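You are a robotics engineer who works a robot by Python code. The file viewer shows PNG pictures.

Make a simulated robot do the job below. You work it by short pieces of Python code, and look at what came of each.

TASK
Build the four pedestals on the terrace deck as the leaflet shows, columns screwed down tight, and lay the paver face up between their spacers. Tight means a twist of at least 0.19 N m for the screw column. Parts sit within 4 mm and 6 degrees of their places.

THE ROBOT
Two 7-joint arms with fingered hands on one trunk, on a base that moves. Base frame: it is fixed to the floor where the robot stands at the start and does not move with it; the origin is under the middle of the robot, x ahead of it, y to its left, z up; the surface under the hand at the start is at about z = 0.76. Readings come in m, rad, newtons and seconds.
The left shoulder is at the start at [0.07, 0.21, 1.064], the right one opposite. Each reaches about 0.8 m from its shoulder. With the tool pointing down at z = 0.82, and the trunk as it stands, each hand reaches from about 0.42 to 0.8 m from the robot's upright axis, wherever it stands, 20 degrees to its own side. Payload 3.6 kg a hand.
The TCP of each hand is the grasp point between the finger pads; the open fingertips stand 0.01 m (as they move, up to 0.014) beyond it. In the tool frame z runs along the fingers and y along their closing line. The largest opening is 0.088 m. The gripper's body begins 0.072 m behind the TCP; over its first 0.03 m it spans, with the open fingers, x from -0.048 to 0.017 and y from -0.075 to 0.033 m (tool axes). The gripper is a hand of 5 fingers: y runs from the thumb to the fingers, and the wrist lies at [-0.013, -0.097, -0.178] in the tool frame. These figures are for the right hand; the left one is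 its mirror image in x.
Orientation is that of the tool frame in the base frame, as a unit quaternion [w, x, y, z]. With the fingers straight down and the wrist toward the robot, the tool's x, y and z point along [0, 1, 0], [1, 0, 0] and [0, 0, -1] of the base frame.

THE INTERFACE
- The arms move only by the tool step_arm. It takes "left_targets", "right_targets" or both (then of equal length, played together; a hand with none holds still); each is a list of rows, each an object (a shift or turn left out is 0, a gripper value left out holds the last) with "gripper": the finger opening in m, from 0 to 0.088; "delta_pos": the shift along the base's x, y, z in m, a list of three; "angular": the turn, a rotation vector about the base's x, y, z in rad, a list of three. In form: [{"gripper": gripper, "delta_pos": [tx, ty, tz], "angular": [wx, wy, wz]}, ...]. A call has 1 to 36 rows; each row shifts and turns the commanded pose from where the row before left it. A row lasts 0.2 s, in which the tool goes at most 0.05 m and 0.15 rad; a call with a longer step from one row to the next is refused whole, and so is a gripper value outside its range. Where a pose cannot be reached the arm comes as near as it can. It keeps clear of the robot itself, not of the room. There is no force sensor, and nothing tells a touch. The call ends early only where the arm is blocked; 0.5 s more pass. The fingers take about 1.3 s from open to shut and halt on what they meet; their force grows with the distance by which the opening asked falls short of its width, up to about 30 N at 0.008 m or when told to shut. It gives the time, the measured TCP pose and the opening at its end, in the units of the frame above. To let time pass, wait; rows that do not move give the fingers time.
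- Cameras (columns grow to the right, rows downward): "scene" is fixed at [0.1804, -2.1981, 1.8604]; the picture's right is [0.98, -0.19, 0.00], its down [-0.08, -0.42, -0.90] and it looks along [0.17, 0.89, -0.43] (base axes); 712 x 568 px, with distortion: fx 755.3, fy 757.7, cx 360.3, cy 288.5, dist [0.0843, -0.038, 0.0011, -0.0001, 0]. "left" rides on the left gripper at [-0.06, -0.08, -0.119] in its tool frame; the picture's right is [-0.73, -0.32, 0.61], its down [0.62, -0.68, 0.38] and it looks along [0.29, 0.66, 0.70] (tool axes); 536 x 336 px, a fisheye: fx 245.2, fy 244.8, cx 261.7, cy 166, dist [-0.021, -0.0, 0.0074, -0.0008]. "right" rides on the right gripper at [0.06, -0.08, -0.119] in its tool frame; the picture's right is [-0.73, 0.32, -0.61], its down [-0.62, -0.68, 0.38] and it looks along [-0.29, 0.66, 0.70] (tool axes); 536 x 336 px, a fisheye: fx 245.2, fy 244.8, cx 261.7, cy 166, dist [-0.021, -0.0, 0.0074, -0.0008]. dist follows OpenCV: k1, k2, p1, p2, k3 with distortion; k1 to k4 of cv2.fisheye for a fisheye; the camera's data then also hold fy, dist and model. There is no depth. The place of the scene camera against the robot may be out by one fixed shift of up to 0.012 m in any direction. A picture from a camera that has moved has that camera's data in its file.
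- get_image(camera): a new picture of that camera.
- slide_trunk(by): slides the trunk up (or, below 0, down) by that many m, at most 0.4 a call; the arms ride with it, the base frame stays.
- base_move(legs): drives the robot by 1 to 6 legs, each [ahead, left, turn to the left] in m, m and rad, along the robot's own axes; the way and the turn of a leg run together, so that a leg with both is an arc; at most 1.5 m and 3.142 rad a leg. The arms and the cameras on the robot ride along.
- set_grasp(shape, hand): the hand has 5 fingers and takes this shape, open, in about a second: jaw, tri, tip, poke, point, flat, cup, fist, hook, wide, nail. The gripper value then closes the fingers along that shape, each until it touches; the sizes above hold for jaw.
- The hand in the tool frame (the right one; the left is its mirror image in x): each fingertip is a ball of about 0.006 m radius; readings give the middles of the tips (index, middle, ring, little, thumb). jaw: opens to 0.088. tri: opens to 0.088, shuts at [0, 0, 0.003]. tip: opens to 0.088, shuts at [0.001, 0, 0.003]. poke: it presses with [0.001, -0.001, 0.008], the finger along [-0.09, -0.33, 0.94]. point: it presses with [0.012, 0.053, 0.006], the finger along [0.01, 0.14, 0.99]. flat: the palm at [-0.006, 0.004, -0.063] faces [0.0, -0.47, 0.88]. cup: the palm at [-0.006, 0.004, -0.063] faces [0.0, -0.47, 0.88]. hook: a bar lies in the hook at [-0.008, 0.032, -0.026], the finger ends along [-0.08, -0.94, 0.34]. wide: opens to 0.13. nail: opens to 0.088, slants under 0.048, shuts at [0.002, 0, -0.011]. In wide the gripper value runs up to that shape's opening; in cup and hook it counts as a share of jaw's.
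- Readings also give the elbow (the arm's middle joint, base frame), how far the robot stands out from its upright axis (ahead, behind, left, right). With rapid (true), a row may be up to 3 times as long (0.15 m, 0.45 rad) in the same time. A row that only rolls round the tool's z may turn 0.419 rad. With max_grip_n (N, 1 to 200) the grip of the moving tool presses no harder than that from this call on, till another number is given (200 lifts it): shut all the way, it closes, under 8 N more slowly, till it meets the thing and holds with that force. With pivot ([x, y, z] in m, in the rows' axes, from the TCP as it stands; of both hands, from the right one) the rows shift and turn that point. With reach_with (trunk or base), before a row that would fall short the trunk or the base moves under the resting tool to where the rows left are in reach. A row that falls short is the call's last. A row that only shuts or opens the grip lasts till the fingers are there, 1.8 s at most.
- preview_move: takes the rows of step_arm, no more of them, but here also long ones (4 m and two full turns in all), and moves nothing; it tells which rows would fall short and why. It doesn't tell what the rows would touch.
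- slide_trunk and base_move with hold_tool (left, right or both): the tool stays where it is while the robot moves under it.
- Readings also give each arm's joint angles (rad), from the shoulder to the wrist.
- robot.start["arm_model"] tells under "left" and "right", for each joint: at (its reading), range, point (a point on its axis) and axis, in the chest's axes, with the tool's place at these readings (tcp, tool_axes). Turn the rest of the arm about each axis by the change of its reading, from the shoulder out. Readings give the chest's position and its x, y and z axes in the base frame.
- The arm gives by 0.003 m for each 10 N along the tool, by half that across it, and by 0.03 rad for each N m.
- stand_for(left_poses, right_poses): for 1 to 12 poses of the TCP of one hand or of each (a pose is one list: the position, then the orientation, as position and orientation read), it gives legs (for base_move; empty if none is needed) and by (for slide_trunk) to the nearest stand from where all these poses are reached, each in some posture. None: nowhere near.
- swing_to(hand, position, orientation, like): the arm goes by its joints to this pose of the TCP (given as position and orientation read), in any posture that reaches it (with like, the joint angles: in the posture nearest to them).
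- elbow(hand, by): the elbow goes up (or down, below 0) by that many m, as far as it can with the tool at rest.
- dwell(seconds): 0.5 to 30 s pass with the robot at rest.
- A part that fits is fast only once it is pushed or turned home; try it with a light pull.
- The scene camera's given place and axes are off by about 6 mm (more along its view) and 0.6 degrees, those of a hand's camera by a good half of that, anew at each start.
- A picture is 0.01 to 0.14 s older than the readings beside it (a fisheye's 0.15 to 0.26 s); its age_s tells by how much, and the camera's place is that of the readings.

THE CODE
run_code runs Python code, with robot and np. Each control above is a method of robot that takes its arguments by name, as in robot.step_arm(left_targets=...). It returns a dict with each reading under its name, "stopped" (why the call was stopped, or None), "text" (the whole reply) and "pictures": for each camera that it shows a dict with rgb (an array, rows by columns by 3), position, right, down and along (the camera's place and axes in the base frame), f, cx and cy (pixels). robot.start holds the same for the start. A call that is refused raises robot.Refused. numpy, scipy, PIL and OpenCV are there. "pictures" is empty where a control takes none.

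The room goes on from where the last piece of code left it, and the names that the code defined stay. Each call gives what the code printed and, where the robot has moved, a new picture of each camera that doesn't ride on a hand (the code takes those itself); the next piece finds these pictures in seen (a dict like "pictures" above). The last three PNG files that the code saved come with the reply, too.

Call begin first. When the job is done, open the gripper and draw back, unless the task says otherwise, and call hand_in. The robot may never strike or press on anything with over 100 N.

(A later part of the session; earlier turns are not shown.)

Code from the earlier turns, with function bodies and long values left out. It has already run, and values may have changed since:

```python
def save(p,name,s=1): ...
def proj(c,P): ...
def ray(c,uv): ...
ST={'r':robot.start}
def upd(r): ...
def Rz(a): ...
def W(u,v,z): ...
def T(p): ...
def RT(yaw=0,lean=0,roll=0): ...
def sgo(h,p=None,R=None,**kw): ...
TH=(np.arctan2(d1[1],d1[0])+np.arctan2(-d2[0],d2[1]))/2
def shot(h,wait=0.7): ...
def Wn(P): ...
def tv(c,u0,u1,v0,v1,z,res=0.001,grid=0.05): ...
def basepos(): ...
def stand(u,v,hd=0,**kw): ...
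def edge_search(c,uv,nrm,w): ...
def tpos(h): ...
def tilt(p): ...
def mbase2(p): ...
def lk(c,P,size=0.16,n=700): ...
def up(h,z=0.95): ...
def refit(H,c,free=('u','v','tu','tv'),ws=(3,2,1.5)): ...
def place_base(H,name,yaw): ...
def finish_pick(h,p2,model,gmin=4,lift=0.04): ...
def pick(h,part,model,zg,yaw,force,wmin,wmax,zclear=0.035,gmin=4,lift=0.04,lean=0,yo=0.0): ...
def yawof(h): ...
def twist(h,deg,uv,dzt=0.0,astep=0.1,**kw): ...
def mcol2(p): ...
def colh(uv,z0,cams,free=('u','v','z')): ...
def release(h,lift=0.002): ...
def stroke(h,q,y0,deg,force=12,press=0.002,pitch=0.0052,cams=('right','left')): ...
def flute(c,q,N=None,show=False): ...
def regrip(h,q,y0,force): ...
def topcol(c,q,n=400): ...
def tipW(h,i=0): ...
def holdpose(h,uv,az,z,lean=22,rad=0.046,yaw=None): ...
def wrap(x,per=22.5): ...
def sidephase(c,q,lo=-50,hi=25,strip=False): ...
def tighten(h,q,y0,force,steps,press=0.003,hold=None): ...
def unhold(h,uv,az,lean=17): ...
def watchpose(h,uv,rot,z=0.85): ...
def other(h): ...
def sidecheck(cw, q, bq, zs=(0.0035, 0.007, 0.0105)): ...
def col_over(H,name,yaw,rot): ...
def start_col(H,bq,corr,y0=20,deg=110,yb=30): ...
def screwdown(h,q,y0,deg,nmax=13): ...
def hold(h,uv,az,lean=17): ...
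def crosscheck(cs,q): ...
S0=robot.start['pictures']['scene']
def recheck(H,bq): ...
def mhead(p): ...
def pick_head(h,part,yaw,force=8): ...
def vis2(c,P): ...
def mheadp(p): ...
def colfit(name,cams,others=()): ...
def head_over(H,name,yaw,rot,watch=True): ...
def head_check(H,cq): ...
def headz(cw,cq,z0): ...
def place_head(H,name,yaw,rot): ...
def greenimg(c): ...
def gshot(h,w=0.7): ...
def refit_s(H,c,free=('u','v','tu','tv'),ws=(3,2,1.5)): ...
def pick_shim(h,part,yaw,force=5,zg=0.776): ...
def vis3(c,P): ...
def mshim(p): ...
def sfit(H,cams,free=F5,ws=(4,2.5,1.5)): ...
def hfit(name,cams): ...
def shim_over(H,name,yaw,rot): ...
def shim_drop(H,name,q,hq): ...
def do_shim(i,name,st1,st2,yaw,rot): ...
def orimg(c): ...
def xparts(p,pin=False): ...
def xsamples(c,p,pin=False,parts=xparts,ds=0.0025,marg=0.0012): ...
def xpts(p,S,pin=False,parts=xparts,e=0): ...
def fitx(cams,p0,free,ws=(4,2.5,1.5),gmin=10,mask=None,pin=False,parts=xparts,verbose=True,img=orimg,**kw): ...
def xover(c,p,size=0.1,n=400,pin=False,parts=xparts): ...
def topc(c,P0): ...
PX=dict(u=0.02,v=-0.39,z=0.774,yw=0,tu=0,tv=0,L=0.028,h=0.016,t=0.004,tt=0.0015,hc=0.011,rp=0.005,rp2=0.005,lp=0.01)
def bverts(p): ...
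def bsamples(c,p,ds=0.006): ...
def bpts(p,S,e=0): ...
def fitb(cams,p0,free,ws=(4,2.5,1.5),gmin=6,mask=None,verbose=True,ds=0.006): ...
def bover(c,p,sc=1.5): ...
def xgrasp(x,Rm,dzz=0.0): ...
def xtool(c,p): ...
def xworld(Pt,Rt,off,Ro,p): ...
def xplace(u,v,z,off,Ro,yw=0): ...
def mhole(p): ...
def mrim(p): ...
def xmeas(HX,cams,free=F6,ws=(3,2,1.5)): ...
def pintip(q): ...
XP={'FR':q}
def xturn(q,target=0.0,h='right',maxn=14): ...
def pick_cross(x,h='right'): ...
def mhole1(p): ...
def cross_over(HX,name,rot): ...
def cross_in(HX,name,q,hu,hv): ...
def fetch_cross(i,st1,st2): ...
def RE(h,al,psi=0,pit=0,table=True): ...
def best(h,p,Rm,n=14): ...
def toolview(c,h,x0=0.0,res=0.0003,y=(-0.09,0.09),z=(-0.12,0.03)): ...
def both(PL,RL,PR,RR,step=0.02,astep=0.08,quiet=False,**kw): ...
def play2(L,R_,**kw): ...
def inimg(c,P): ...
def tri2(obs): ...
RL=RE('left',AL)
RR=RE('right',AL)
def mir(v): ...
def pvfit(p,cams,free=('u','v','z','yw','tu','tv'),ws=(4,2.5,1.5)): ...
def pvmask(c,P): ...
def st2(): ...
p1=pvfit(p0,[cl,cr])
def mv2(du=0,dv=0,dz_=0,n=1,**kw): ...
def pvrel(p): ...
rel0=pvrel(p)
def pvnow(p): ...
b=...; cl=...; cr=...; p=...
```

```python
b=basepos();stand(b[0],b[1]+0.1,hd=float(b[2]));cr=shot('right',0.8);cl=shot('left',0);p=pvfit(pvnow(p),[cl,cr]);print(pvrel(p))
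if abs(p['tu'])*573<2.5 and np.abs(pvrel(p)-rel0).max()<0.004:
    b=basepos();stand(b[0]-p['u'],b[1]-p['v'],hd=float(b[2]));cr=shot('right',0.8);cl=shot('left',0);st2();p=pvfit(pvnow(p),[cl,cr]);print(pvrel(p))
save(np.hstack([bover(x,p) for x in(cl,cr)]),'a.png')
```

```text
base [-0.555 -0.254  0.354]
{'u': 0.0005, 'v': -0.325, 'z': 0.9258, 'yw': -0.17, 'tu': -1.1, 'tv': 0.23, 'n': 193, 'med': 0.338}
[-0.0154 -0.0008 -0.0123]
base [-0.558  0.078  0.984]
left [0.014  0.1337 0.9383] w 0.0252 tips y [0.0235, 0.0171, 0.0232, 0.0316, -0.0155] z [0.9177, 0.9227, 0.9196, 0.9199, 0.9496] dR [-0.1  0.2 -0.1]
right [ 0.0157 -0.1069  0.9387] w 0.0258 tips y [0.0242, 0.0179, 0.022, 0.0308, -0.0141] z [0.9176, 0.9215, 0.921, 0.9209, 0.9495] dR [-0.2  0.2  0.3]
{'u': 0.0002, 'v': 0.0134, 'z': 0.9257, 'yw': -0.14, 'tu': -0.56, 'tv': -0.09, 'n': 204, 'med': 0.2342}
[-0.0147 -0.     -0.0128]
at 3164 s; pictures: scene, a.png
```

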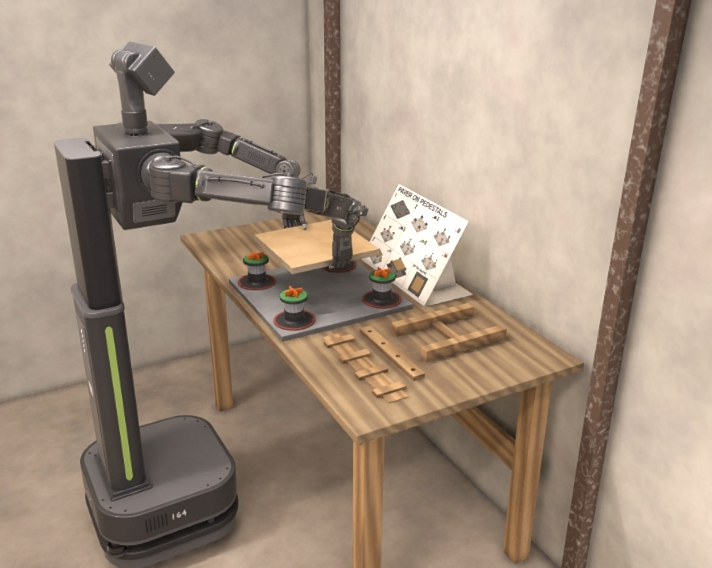

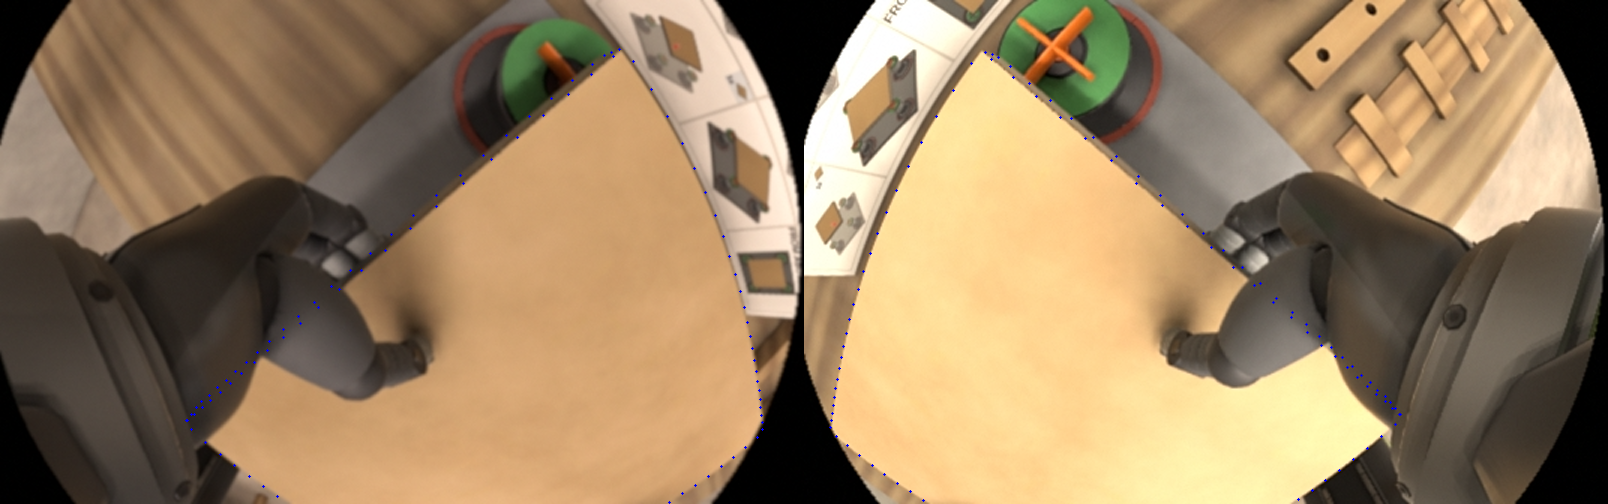

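```python
def mvp(du=0,dv=0,dz_=0,dyaw=0,dpit=0,droll=0,n=1,**kw):
    # rigid move of both hands about the paver centre (deg)
    m=(tpos('left')+tpos('right'))/2+[-0.014,0,0];w=np.radians([droll,dpit,dyaw]);rows={}
    for h in('left','right'):
        d=np.array([du,dv,dz_])+np.cross(w,tpos(h)-m)
        rows[h]=[dict(delta_pos=(Rz(TH)@d/n).tolist(),angular=(Rz(TH)@w/n).tolist())]*n
    return play2(rows['left'],rows['right'],**kw)
mvp(-0.0005,-0.0134,-0.012,n=5)
cr=shot('right',0.8);cl=shot('left',0);p=pvfit(pvnow(p),[cl,cr])
mvp(-p['u']-0.0005,-p['v']-0.0004,0.891-p['z'],n=7)
cr=shot('right',1.5);cl=shot('left',0);st2();p=pvfit(pvnow(p),[cl,cr]);print(pvrel(p))
def corners(cl,cr,z=0.883,half=0.04,res=0.00012):
    return np.hstack([tv(cl,0.152-half,0.152+half,0.152-half,0.152+half,z,res,0.01),tv(cr,0.152-half,0.152+half,-0.152-half,-0.152+half,z,res,0.01)])
im=corners(cl,cr);print(im.shape);save(im,'a.png')
```

```text
{'u': -0.0008, 'v': -0.0008, 'z': 0.9133, 'yw': 0.38, 'tu': -0.76, 'tv': -0.07, 'n': 199, 'med': 0.1976}
left [0.0137 0.1212 0.9042] w 0.0252 tips y [0.0235, 0.0171, 0.0232, 0.0316, -0.0155] z [0.8836, 0.8885, 0.8855, 0.8857, 0.9155] dR [-0.   0.1 -0.1]
right [ 0.0157 -0.1197  0.9041] w 0.0258 tips y [0.0242, 0.0179, 0.022, 0.0308, -0.0141] z [0.883, 0.8869, 0.8864, 0.8863, 0.9149] dR [-0.2  0.2  0.2]
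{'u': -0.0004, 'v': 0.0002, 'z': 0.8911, 'yw': 0.18, 'tu': -0.83, 'tv': -0.01, 'n': 205, 'med': 0.2019}
[-0.0151 -0.0006 -0.013 ]
(667, 1334, 3)
at 3170 s; pictures: scene, a.png
```

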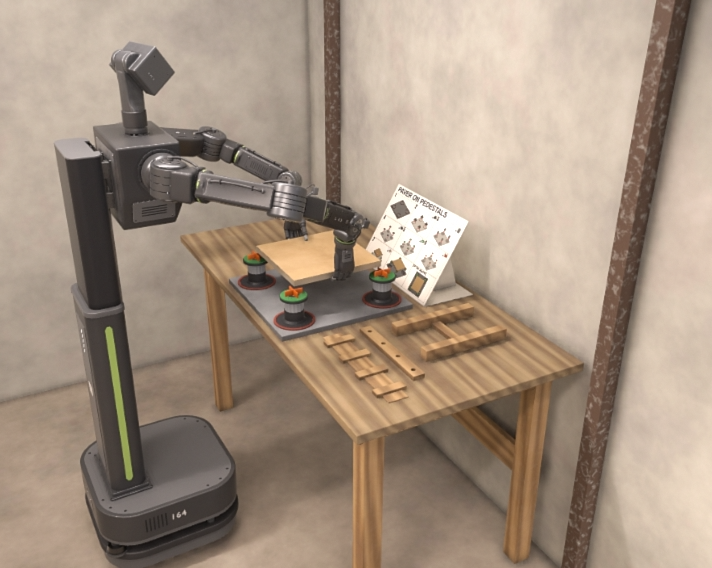

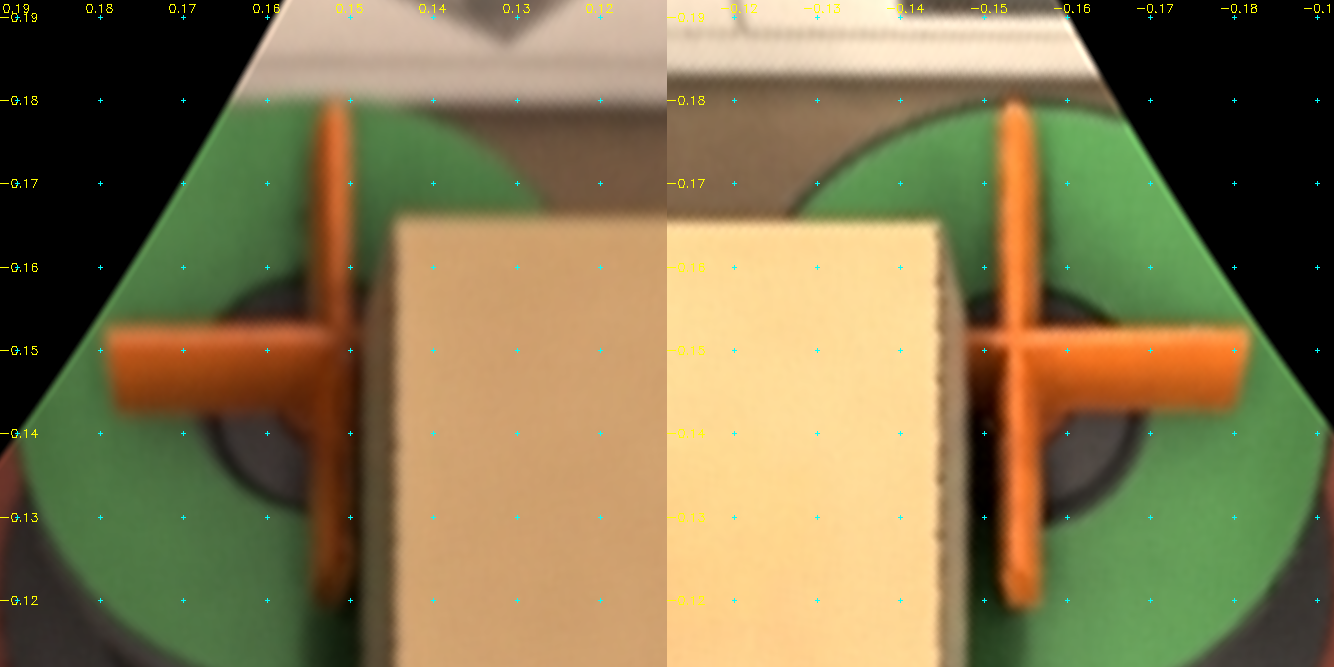

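```python
def xmask_for(p):
    X,Rm=bverts(p)
    def m(c,P):
        ok=vis2(c,P);cam=T(c['position']);Q=np.array([T(x) for x in P]);a=cam
        for zz in(p['z'],p['z']+p['h']):
            t=(zz-a[2])/(Q[:,2]-a[2]);I=a+t[:,None]*(Q-a)
            ok&=~((np.abs(I[:,0]-p['u'])<p['a']+0.003)&(np.abs(I[:,1]-p['v'])<p['b']+0.002)&(t<1.02))
        return ok
    return m
def topedge(c,p,s_):
    # corner of the top face from its two edges near the far corner, in this camera, on the fitted top plane
    X,Rm=bverts(p);n=Rm[:,2];C=X[7 if s_>0 else 5];out=[]
    for d in(-Rm[:,0],-s_*Rm[:,1]):
        Q=C+np.arange(0.006,0.07,0.003)[:,None]*d;uv=proj(c,Wn(Q));t=proj(c,Wn(Q+0.001*d))-uv;t/=np.linalg.norm(t,axis=1)[:,None];nn=np.c_[t[:,1],-t[:,0]]
        s,g=edge_search(c,uv,nn,2.0);e=uv+nn*s[:,None];cam=T(c['position']);pts=[]
        for x in e[g>6]:
            r_=Rz(-TH)@ray(c,x);pts.append(cam+r_*((C-cam)@n)/(r_@n))
        out.append(np.median((np.array(pts)-C)@Rm,0) if len(pts)>3 else np.zeros(3))
    return C+Rm@[out[1][0],out[0][1],0]-n*p['h']
def gaps(p,cl,cr):
    out={}
    for nm,c,s_ in(('FL',cl,1),('FR',cr,-1)):
        q=fitx([c],dict(PX,u=XP[nm]['u'],v=XP[nm]['v'],z=0.866,yw=XP[nm]['yw']),['u','v'],ws=(3,2,1.5),mask=xmask_for(p),verbose=False)
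        C=topedge(c,p,s_);out[nm]=((q['u']-C[0])*1e3,s_*(q['v']-C[1])*1e3);print(nm,'cross',round(q['u'],4),round(q['v'],4),q['n'],'corner',C.round(4),'gap to vane middles mm',np.round(out[nm],1))
    return out
gaps(p,cl,cr)
mvp(0.0002,-0.0009,-0.005,dyaw=-0.3,dpit=0.7,n=4)
cr=shot('right',1.5);cl=shot('left',0);p=pvfit(pvnow(p),[cl,cr]);g=gaps(p,cl,cr);print(tpos('left'),tpos('right'))
save(corners(cl,cr),'a.png')
```

```text
FL cross 0.1524 0.151 50 corner [0.1479 0.1495 0.8933] gap to vane middles mm [4.5 1.5]
FR cross 0.1519 -0.1535 57 corner [ 0.149  -0.1483  0.8933] gap to vane middles mm [2.9 5.2]
{'u': -0.0006, 'v': -0.0011, 'z': 0.8861, 'yw': -0.2, 'tu': -0.3, 'tv': -0.16, 'n': 206, 'med': 0.2401}
FL cross 0.1527 0.1507 50 corner [0.1488 0.1472 0.8873] gap to vane middles mm [3.9 3.6]
FR cross 0.1515 -0.153 52 corner [ 0.1478 -0.1499  0.8865] gap to vane middles mm [3.7 3.1]
[0.0143 0.1198 0.8986] [ 0.0152 -0.1208  0.8989]
at 3173 s; pictures: scene, a.png
```

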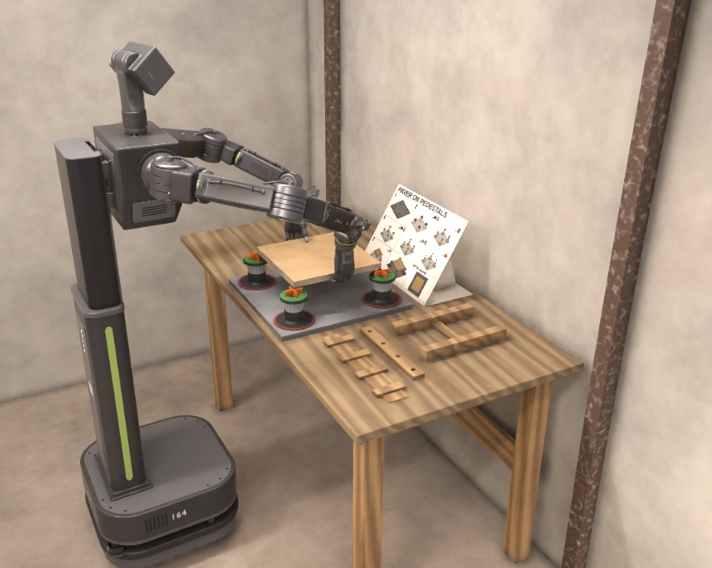

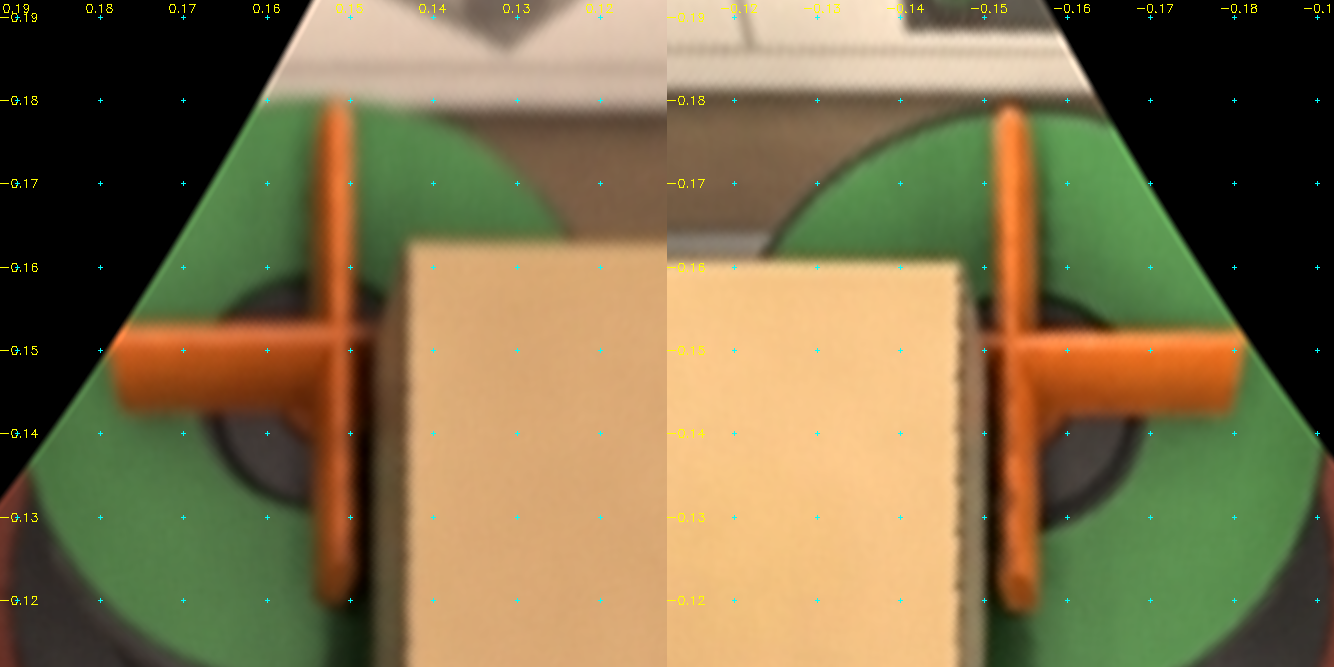

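```python
def corr(g):
    du=(g['FL'][0]-3.3+g['FR'][0]-3.6)/2e3;dv=(g['FL'][1]-g['FR'][1])/2e3;dy=-np.degrees(((g['FL'][0]-3.3)-(g['FR'][0]-3.6))/298)
    return 0.5*du,0.5*dv,0.4*dy
for i in range(5):
    du,dv,dy=corr(g);mvp(du,dv,-0.002,dyaw=dy,n=2)
    cr=shot('right',0.8);cl=shot('left',0);p=pvfit(pvnow(p),[cl,cr]);g=gaps(p,cl,cr);print('  rel',pvrel(p),tpos('left'),tpos('right'),[ST['r'][h+'_fingertips'][4][1] for h in('left','right')])
    if max(abs(p['tu']),abs(p['tv']))*573>1.1 or pvrel(p)[2]>-0.011:break
save(corners(cl,cr),'a.png');s=shot('scene',0);save(np.hstack([lk(s,(0,0,0.87),0.6,900)]),'b.png')
```

```text
{'u': -0.0005, 'v': -0.001, 'z': 0.8837, 'yw': -0.39, 'tu': -0.27, 'tv': 0.07, 'n': 206, 'med': 0.2065}
FL cross 0.1523 0.1506 46 corner [0.1494 0.1468 0.8843] gap to vane middles mm [2.9 3.8]
FR cross 0.1512 -0.1533 56 corner [ 0.1473 -0.1506  0.8846] gap to vane middles mm [3.9 2.7]
  rel [-0.0158 -0.0003 -0.0126] [0.0156 0.1195 0.8959] [ 0.015  -0.1209  0.8967] [-0.0155, -0.0141]
{'u': -0.0003, 'v': -0.0006, 'z': 0.8828, 'yw': -0.38, 'tu': -0.23, 'tv': -0.13, 'n': 206, 'med': 0.2293}
FL cross 0.1524 0.151 45 corner [0.1495 0.1474 0.8838] gap to vane middles mm [3.  3.6]
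FR cross 0.1516 -0.1533 56 corner [ 0.1476 -0.1504  0.8831] gap to vane middles mm [4.  2.9]
  rel [-0.0153 -0.0002 -0.0129] [0.0151 0.1204 0.8957] [ 0.015  -0.1211  0.8957] [-0.0143, -0.0141]
{'u': -0.0012, 'v': -0.0005, 'z': 0.881, 'yw': -0.38, 'tu': -0.1, 'tv': 0.07, 'n': 206, 'med': 0.2972}
FL cross 0.1527 0.1507 45 corner [0.1487 0.1473 0.8811] gap to vane middles mm [3.9 3.4]
FR cross 0.1512 -0.1533 56 corner [ 0.1467 -0.1501  0.8814] gap to vane middles mm [4.5 3.3]
  rel [-0.0156 -0.0004 -0.0128] [0.0147 0.1205 0.8935] [ 0.014  -0.1209  0.894 ] [-0.0143, -0.0141]
{'u': -0.0007, 'v': -0.0006, 'z': 0.8782, 'yw': -0.29, 'tu': -0.24, 'tv': 0.06, 'n': 203, 'med': 0.1924}
FL cross 0.1525 0.1507 44 corner [0.1489 0.1475 0.8787] gap to vane middles mm [3.6 3.2]
FR cross 0.1515 -0.1532 46 corner [ 0.1475 -0.1501  0.879 ] gap to vane middles mm [4. 3.]
  rel [-0.0156 -0.0003 -0.0126] [0.0149 0.1202 0.8907] [ 0.015  -0.1209  0.891 ] [-0.0143, -0.0141]
{'u': -0.0004, 'v': -0.0006, 'z': 0.8767, 'yw': -0.6, 'tu': -0.29, 'tv': 0.25, 'n': 202, 'med': 0.2433}
FL cross 0.1531 0.1506 45 corner [0.1501 0.1468 0.8768] gap to vane middles mm [3.  3.8]
FR cross 0.1514 -0.1532 46 corner [ 0.1468 -0.1509  0.8781] gap to vane middles mm [4.5 2.3]
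  rel [-0.0155 -0.0002 -0.0127] [0.0157 0.12   0.8892] [ 0.0145 -0.1207  0.8896] [-0.0148, -0.0141]
at 3181 s; pictures: scene, a.png, b.png
```

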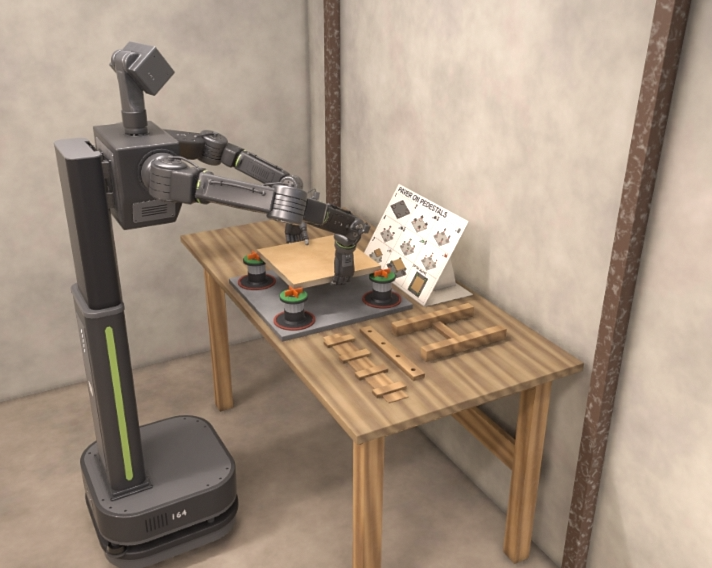

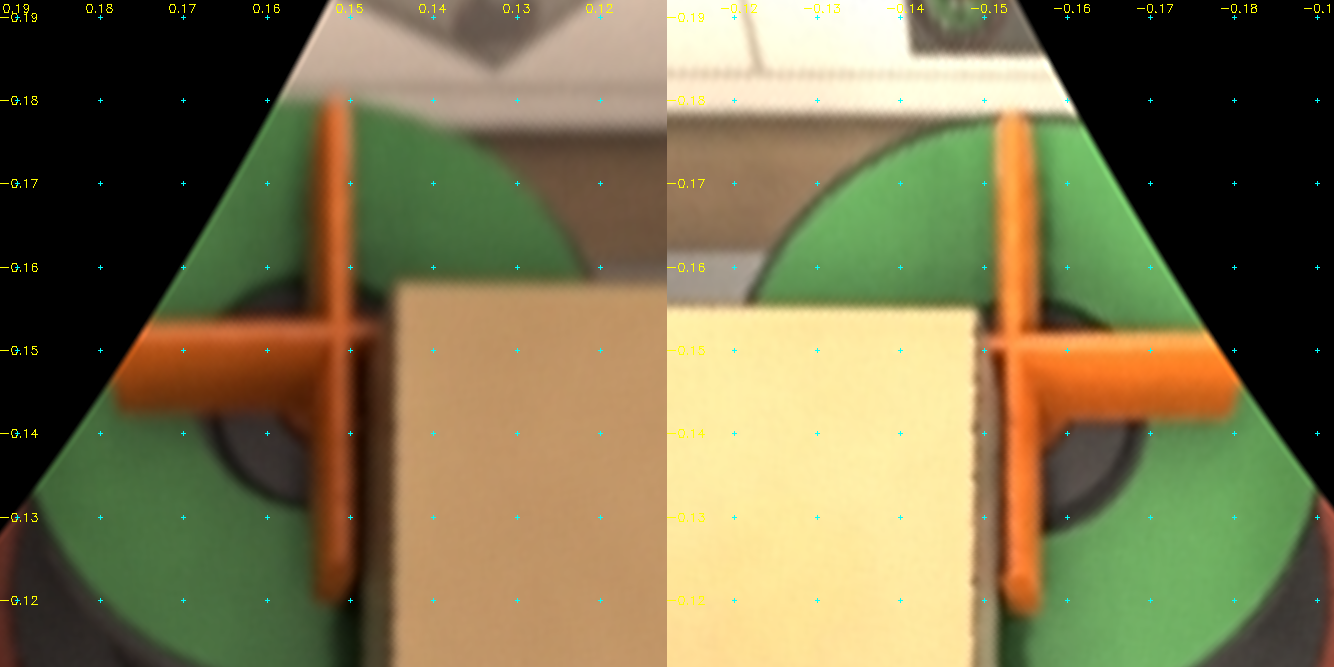

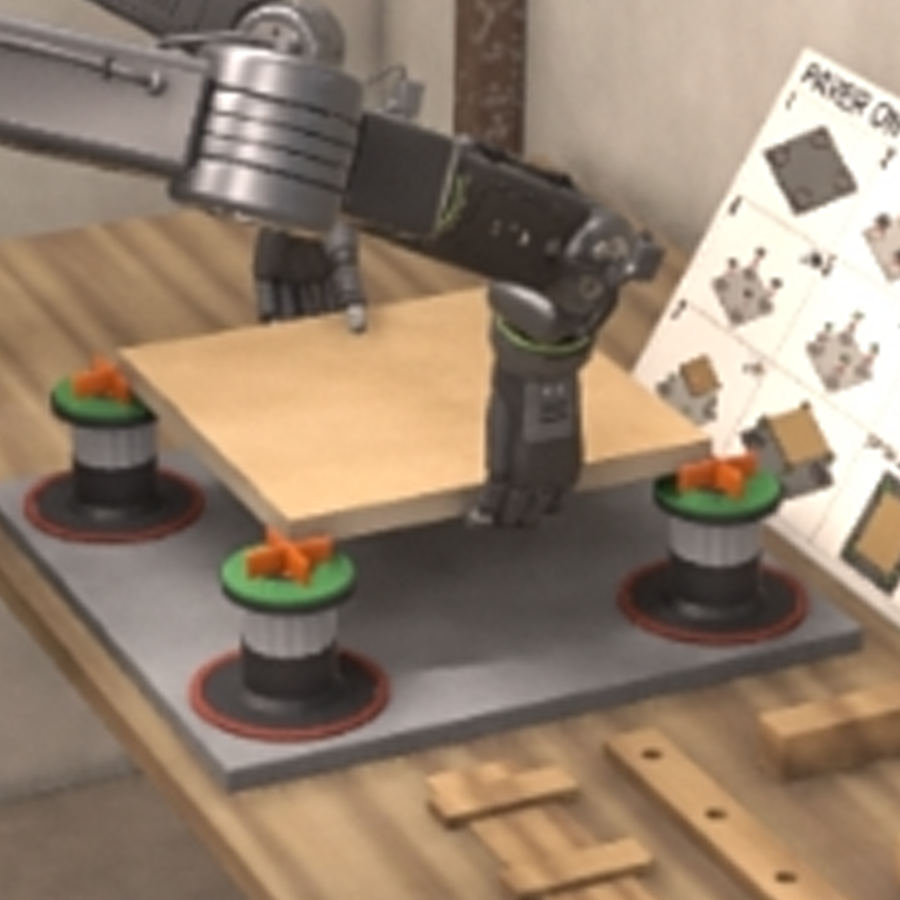

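```python
for i in range(9):
    du,dv,dy=corr(g) if p['z']>0.8675 else (0,0,0)
    mvp(du,dv,-0.002,dyaw=dy,n=2)
    cr=shot('right',0.8);cl=shot('left',0);p=pvfit(pvnow(p) if p['z']>0.8675 else p,[cl,cr]);g=gaps(p,cl,cr);print('  rel',pvrel(p),tpos('left'),tpos('right'),[ST['r'][h+'_fingertips'][4][1] for h in('left','right')])
    if max(abs(p['tu']),abs(p['tv']))*573>1.1 or pvrel(p)[2]>-0.0105:break
st2();save(corners(cl,cr),'a.png');s=shot('scene',0);save(np.hstack([lk(s,(0,0,0.87),0.6,900)]),'b.png')
```

```text
{'u': -0.0, 'v': -0.0003, 'z': 0.8737, 'yw': -0.28, 'tu': 0.16, 'tv': 0.18, 'n': 204, 'med': 0.245}
FL cross 0.1521 0.1517 51 corner [0.1495 0.1481 0.8728] gap to vane middles mm [2.6 3.6]
FR cross 0.1508 -0.1538 54 corner [ 0.1482 -0.1502  0.8738] gap to vane middles mm [2.7 3.6]
  rel [-0.015   0.     -0.0135] [0.0149 0.1206 0.8866] [ 0.015  -0.1213  0.8877] [-0.0148, -0.0141]
{'u': -0.0007, 'v': 0.0002, 'z': 0.872, 'yw': -0.39, 'tu': -0.12, 'tv': 0.26, 'n': 208, 'med': 0.2214}
FL cross 0.153 0.1514 49 corner [0.1493 0.1482 0.8717] gap to vane middles mm [3.7 3.2]
FR cross 0.151 -0.1532 52 corner [ 0.147  -0.1497  0.873 ] gap to vane middles mm [4.  3.6]
  rel [-0.0155 -0.0002 -0.0129] [0.0147 0.1213 0.8845] [ 0.0148 -0.1205  0.8854] [-0.0148, -0.0141]
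{'u': -0.0009, 'v': -0.0003, 'z': 0.8703, 'yw': -0.01, 'tu': -0.28, 'tv': 0.16, 'n': 205, 'med': 0.254}
FL cross 0.1522 0.1505 42 corner [0.1479 0.1485 0.8706] gap to vane middles mm [4.4 2.1]
FR cross 0.1516 -0.1532 50 corner [ 0.148  -0.149   0.8714] gap to vane middles mm [3.6 4.2]
  rel [-0.0156 -0.001  -0.0125] [0.0141 0.1208 0.8818] [ 0.0153 -0.1195  0.8837] [-0.0148, -0.0141]
{'u': 0.0001, 'v': -0.0006, 'z': 0.8664, 'yw': -0.25, 'tu': 0.1, 'tv': -0.07, 'n': 201, 'med': 0.2572}
FL cross 0.1522 0.1515 49 corner [0.1495 0.1478 0.8663] gap to vane middles mm [2.7 3.7]
FR cross 0.1512 -0.1537 51 corner [ 0.1484 -0.1503  0.866 ] gap to vane middles mm [2.8 3.4]
  rel [-0.0146 -0.0003 -0.0134] [0.0147 0.1207 0.8797] [ 0.0147 -0.1212  0.88  ] [-0.0148, -0.0141]
{'u': 0.0003, 'v': -0.001, 'z': 0.8644, 'yw': -0.1, 'tu': 0.35, 'tv': 0.02, 'n': 207, 'med': 0.2721}
FL cross 0.1524 0.1513 45 corner [0.1494 0.1478 0.8635] gap to vane middles mm [3.  3.5]
FR cross 0.1511 -0.1542 51 corner [ 0.1489 -0.1505  0.8636] gap to vane middles mm [2.2 3.7]
  rel [-0.0143 -0.0004 -0.0138] [0.0142 0.1205 0.878 ] [ 0.0149 -0.1218  0.8784] [-0.0148, -0.0141]
{'u': -0.0005, 'v': -0.0013, 'z': 0.8648, 'yw': -0.18, 'tu': 0.1, 'tv': 0.16, 'n': 194, 'med': 0.2753}
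FL cross 0.152 0.1517 55 corner [0.1488 0.1481 0.8641] gap to vane middles mm [3.2 3.6]
FR cross 0.1511 -0.1542 50 corner [ 0.148  -0.1509  0.8649] gap to vane middles mm [3.2 3.3]
  rel [-0.0146 -0.0009 -0.0134] [0.0138 0.1211 0.878 ] [ 0.0144 -0.1218  0.8784] [-0.0149, -0.0154]
{'u': -0.0013, 'v': -0.0011, 'z': 0.8656, 'yw': 0.01, 'tu': -0.18, 'tv': 0.07, 'n': 201, 'med': 0.2737}
FL cross 0.1519 0.1507 55 corner [0.1476 0.1477 0.8659] gap to vane middles mm [4.3 3. ]
FR cross 0.1515 -0.1532 50 corner [ 0.1477 -0.1497  0.8662] gap to vane middles mm [3.7 3.5]
  rel [-0.0149 -0.0006 -0.0113] [0.0129 0.1202 0.8764] [ 0.0143 -0.1212  0.8774] [-0.0149, -0.0154]
{'u': -0.0017, 'v': -0.0006, 'z': 0.8652, 'yw': -0.3, 'tu': -0.28, 'tv': 0.18, 'n': 201, 'med': 0.2133}
FL cross 0.1519 0.1509 51 corner [0.148  0.1476 0.8655] gap to vane middles mm [3.8 3.2]
FR cross 0.1505 -0.1532 50 corner [ 0.1464 -0.1501  0.8664] gap to vane middles mm [4.1 3.2]
  rel [-0.0151 -0.0003 -0.0111] [0.013  0.1211 0.8764] [ 0.0139 -0.1216  0.8761] [-0.0154, -0.0156]
{'u': -0.0016, 'v': -0.0007, 'z': 0.8656, 'yw': -0.22, 'tu': -0.07, 'tv': 0.11, 'n': 198, 'med': 0.2067}
FL cross 0.1518 0.1512 56 corner [0.1479 0.1479 0.8655] gap to vane middles mm [3.9 3.4]
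FR cross 0.1506 -0.1536 50 corner [ 0.1467 -0.1502  0.8661] gap to vane middles mm [3.9 3.3]
  rel [-0.0147 -0.0002 -0.0111] [0.0127 0.1213 0.8768] [ 0.0135 -0.1223  0.8767] [-0.0154, -0.0156]
left [0.0127 0.1213 0.8768] w 0.0252 tips y [0.021, 0.0156, 0.0214, 0.0286, -0.0154] z [0.8581, 0.8621, 0.8601, 0.8616, 0.8884] dR [ 0.1  0.9 -0.1]
right [ 0.0135 -0.1223  0.8767] w 0.0255 tips y [0.021, 0.0166, 0.0214, 0.0304, -0.0156] z [0.8583, 0.861, 0.8601, 0.86, 0.8883] dR [-0.5  1.2  0.1]
at 3197 s; pictures: scene, a.png, b.png
```

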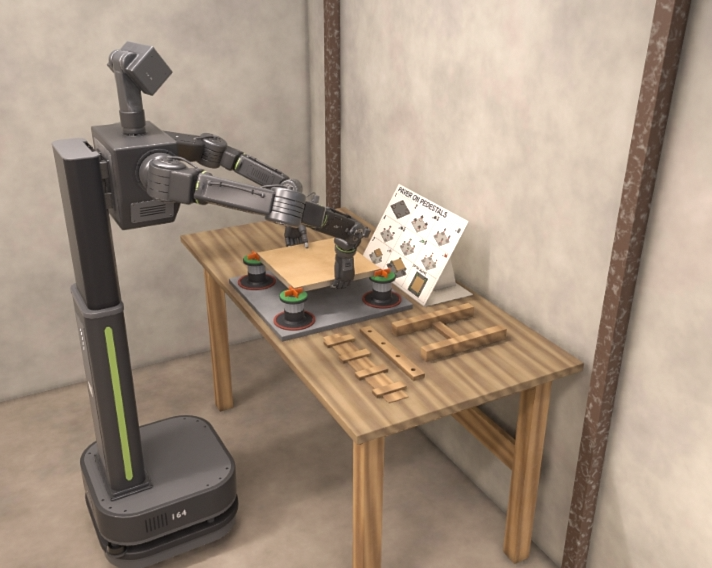

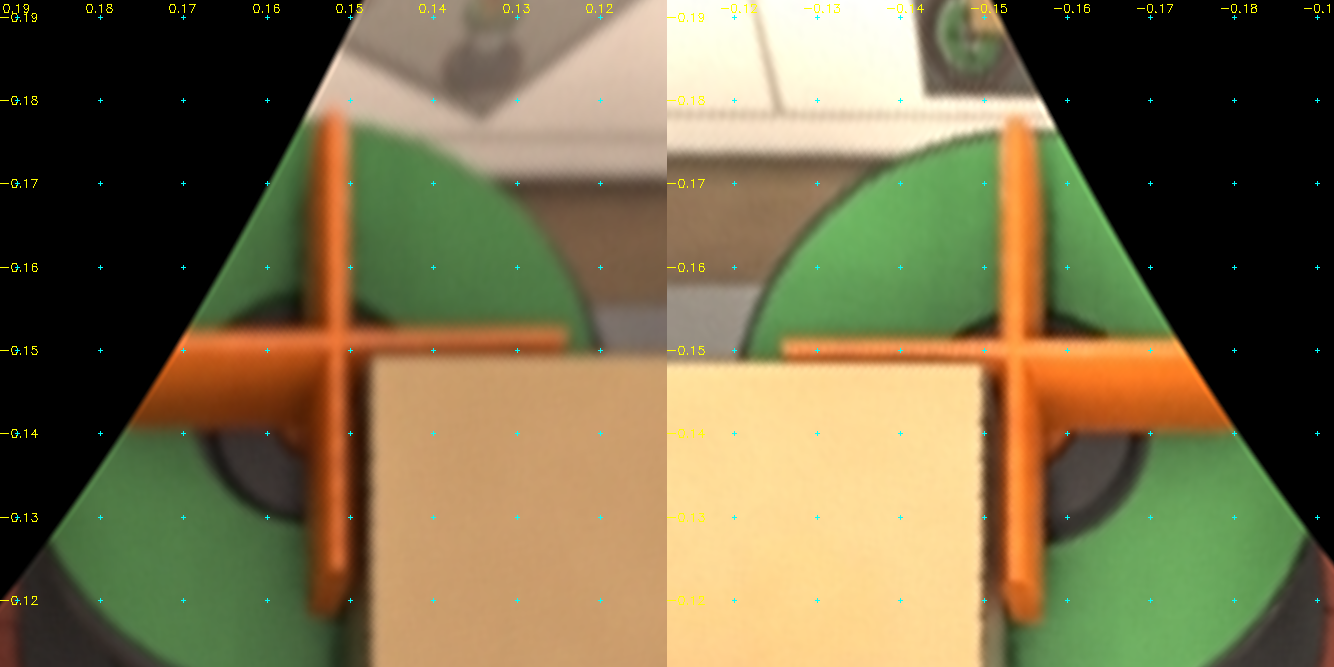

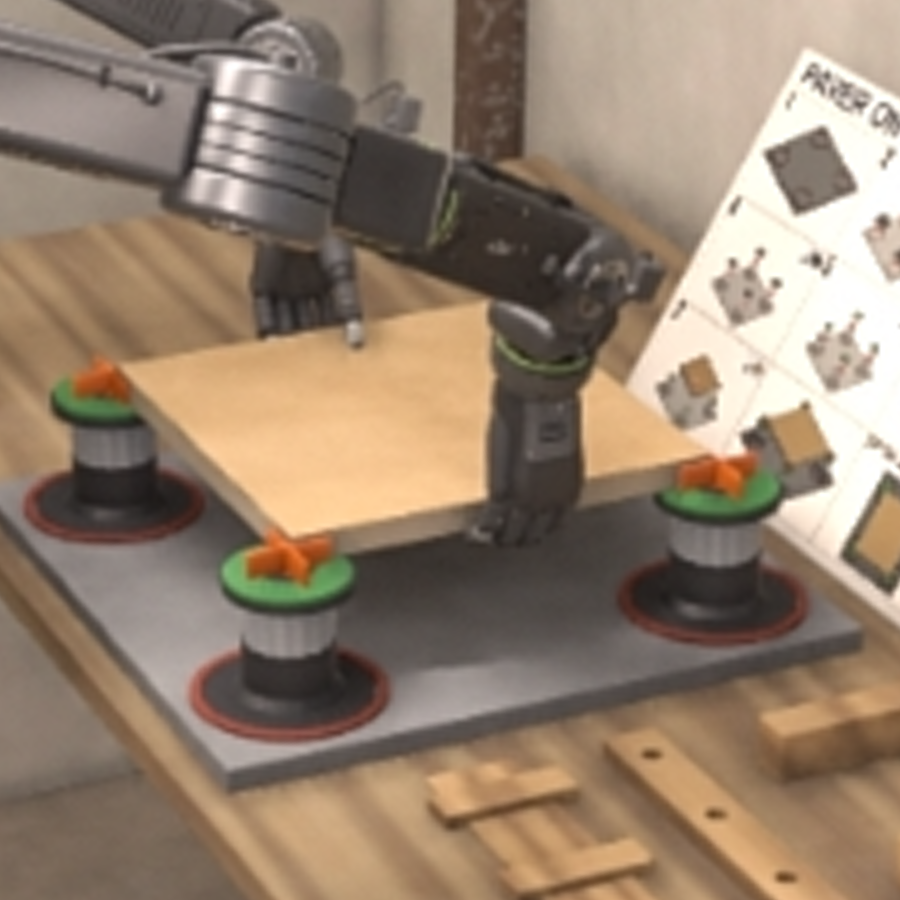

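```python
upd(robot.step_arm(left_targets=[dict(gripper=0.056)],right_targets=[dict(gripper=0.056)]))
upd(robot.dwell(seconds=1.0));st2()
zl,zr=tpos('left')[2],tpos('right')[2]
both(W(0.013,0.130,0.8765),RL,W(0.013,-0.131,0.8765),RR,step=0.003)
both(W(0.013,0.165,0.8765),RL,W(0.013,-0.166,0.8765),RR,step=0.005);st2()
both(W(0.013,0.170,0.96),RL,W(0.013,-0.171,0.96),RR,step=0.01)
cr=shot('right',0.8);cl=shot('left',0);p=pvfit(p,[cl,cr]);g=gaps(p,cl,cr)
save(np.hstack([bover(x,p) for x in(cl,cr)]),'a.png')
```

```text
left [0.0139 0.1202 0.8711] w 0.0584 tips y [0.0336, 0.0336, 0.0354, 0.0356, -0.0349] z [0.8423, 0.8424, 0.8431, 0.8493, 0.8973] dR [-0.1  0.5  0.1]
right [ 0.0151 -0.1205  0.8718] w 0.0571 tips y [0.0336, 0.0344, 0.0346, 0.0348, -0.0347] z [0.8431, 0.8427, 0.8452, 0.8504, 0.897] dR [-0.1  1.   0.1]
left [0.0127 0.1649 0.8759] w 0.0584 tips y [0.0336, 0.0336, 0.0354, 0.0356, -0.0349] z [0.8473, 0.8472, 0.8477, 0.8538, 0.902] dR [ 0.1 -0.2  0. ]
right [ 0.0126 -0.1675  0.8756] w 0.0571 tips y [0.0336, 0.0344, 0.0346, 0.0348, -0.0347] z [0.8471, 0.8464, 0.8487, 0.8537, 0.9009] dR [-0.   0.1  0.1]
{'u': -0.0006, 'v': -0.0003, 'z': 0.8653, 'yw': -0.08, 'tu': 0.03, 'tv': 0.19, 'n': 340, 'med': 0.2429}
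FL cross 0.1517 0.1517 66 corner [0.1479 0.1489 0.8647] gap to vane middles mm [3.8 2.8]
FR cross 0.1517 -0.1529 70 corner [ 0.1482 -0.1497  0.8657] gap to vane middles mm [3.6 3.1]
at 3207 s; pictures: scene, a.png
```

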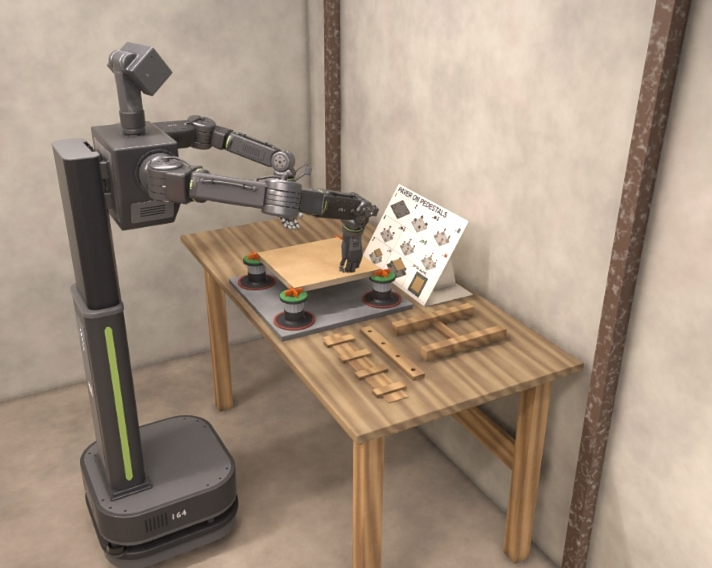

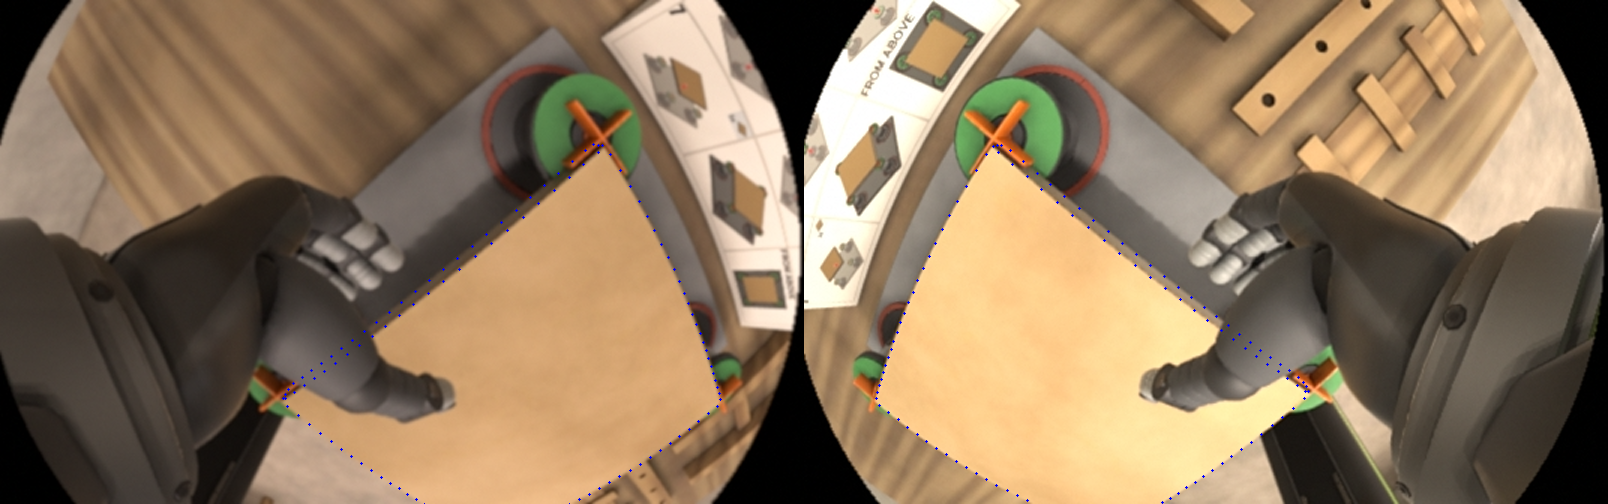

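```python
lf=lk(cr,(0.29,-0.13,0.83),0.25,700);lf2=lk(cl,(0.30,0.06,0.85),0.3,700)
b=basepos();stand(b[0]-0.24,b[1],hd=float(b[2]))
cr=shot('right',0.8);cl=shot('left',0);p=pvfit(p,[cl,cr])
for nm,c in(('NL',cl),('NR',cr)):
    q=fitx([c],dict(PX,u=XP[nm]['u'],v=XP[nm]['v'],z=0.866,yw=0),['u','v','yw'],ws=(3,2,1.5),mask=xmask_for(p))
half=0.07
save(np.hstack([tv(cl,-0.152-half,-0.152+half,0.152-half,0.152+half,0.883,0.0002,0.02),tv(cr,-0.152-half,-0.152+half,-0.152-half,-0.152+half,0.883,0.0002,0.02)]),'a.png')
save(np.hstack([lf2,lf]),'b.png')
```

```text
base [-0.807  0.081  0.641]
{'u': -0.001, 'v': 0.0002, 'z': 0.8643, 'yw': -0.18, 'tu': 0.39, 'tv': -0.05, 'n': 339, 'med': 0.2184}
{'u': -0.152, 'v': 0.1525, 'yw': np.float64(0.87), 'n': 72, 'med': 0.2961}
{'u': -0.1531, 'v': -0.1518, 'yw': np.float64(0.47), 'n': 71, 'med': 0.267}
at 3210 s; pictures: scene, a.png, b.png
```

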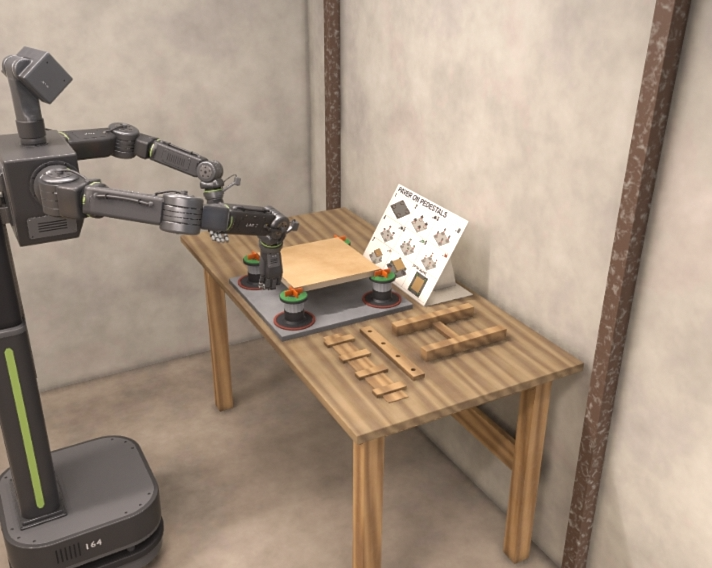

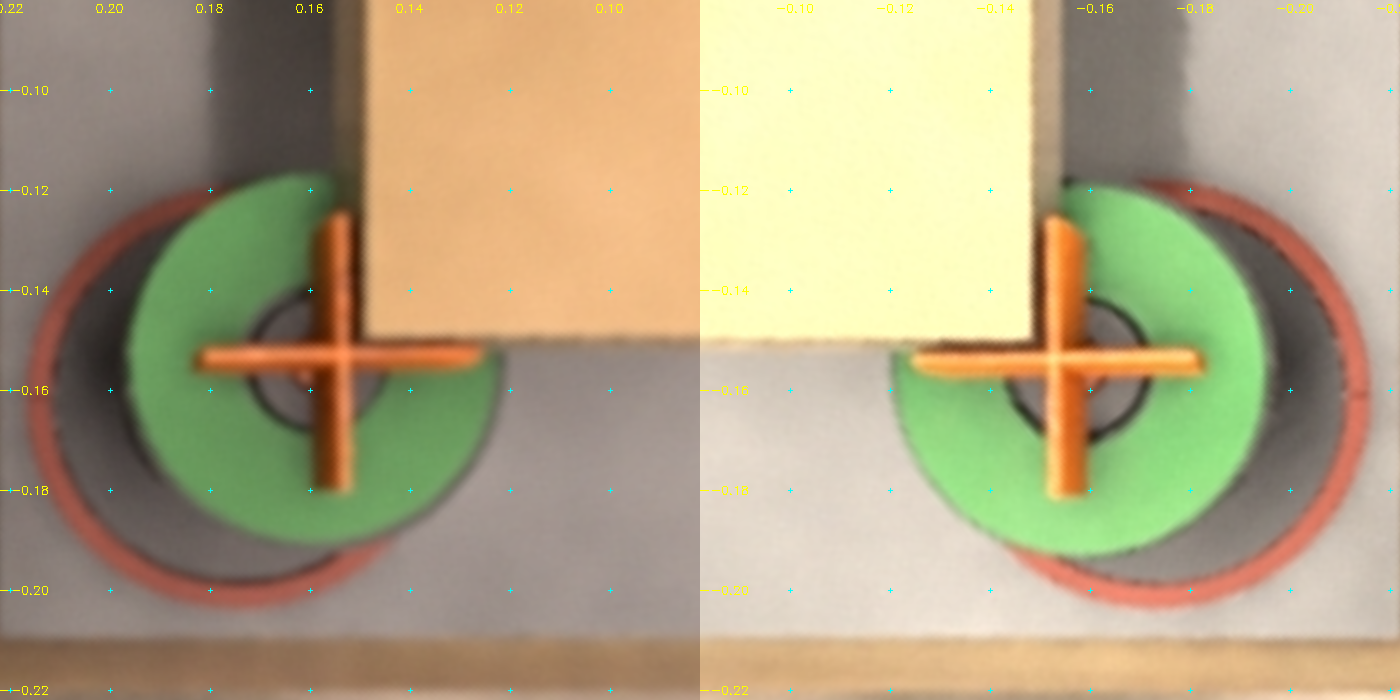

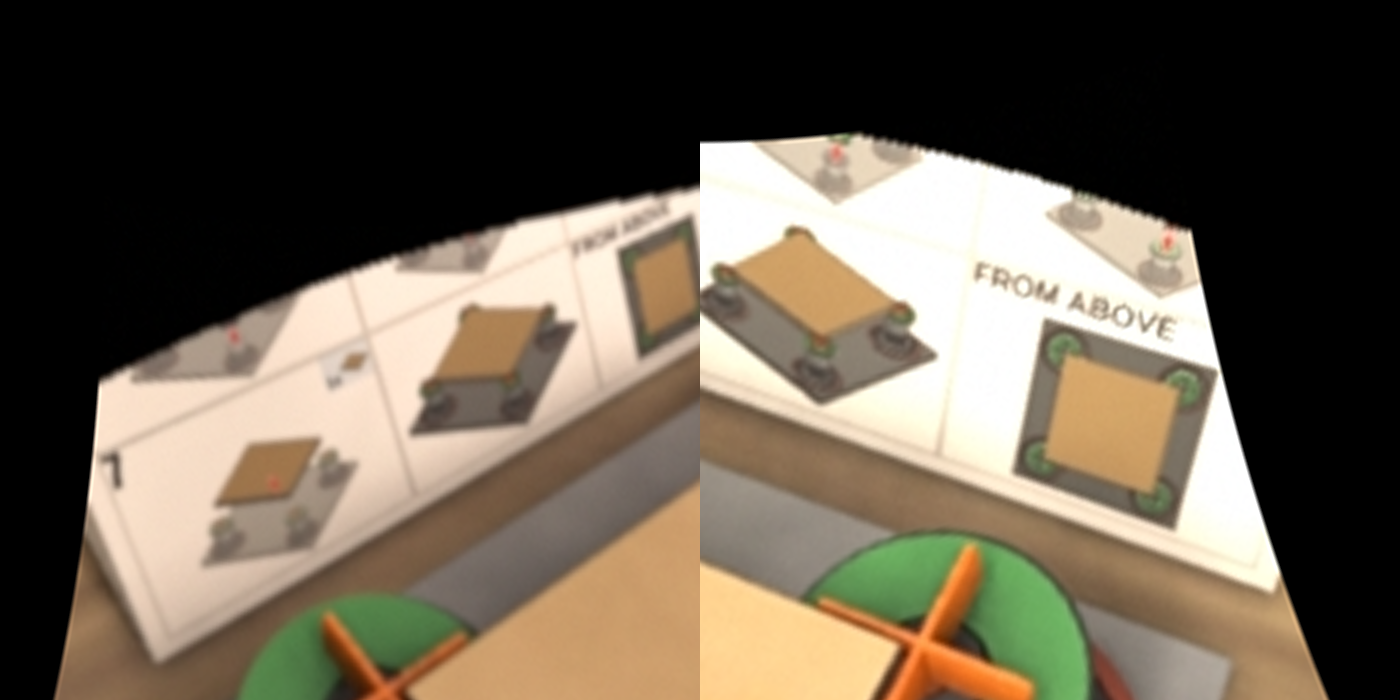

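```python
both(W(-0.29,0.27,1.0),RL,W(-0.29,-0.19,1.0),RR,step=0.025)
upd(robot.step_arm(left_targets=[dict(gripper=0.088)],right_targets=[dict(gripper=0.088)]))
ok=sgo('right',W(-0.30,-0.20,0.98),RT(10,20),step=0.025)
ok=ok and sgo('right',W(-0.30,-0.20,0.875),RT(10,30),step=0.02)
c=shot('right',0.8);print(T(c['position']))
save(np.hstack([lk(c,(-0.152,-0.152,0.84),0.2,800),lk(c,(-0.05,0.1,0.84),0.4,800)]),'a.png')
sgo('right',W(-0.32,-0.22,1.0),RT(10,20),step=0.025)
s=shot('scene',2.0);save(np.hstack([lk(S0 if isinstance(S0,dict) and 'position' in S0 else s,(0.05,-0.1,0.82),1.2,800),lk(s,(0.05,-0.1,0.82),1.2,800)]),'b.png')
print(tpos('left'),tpos('right'),ST['r']['left_grip_width'],ST['r']['right_grip_width'])
```

```text
right at [ 0.2682 -0.2652  0.9806] err mm [ 0.3 -2.2 -0.6] deg [ 0.3 -0.2 -0.4] grip 0.0796 t 3221.1
right at [ 0.2703 -0.2668  0.8753] err mm [-1.7 -0.6 -0.3] deg [-0.2  0.1  0. ] grip 0.0796 t 3222.8
[-0.4383 -0.1638  0.9394]
right at [ 0.2566 -0.2944  0.9984] err mm [-1.1  1.8  1.6] deg [-0.1  0.1  0.1] grip 0.0796 t 3227.0
[-0.2894  0.2705  1.0012] [-0.3196 -0.2222  0.9987] 0.082 0.0796
at 3229 s; pictures: scene, a.png, b.png
```

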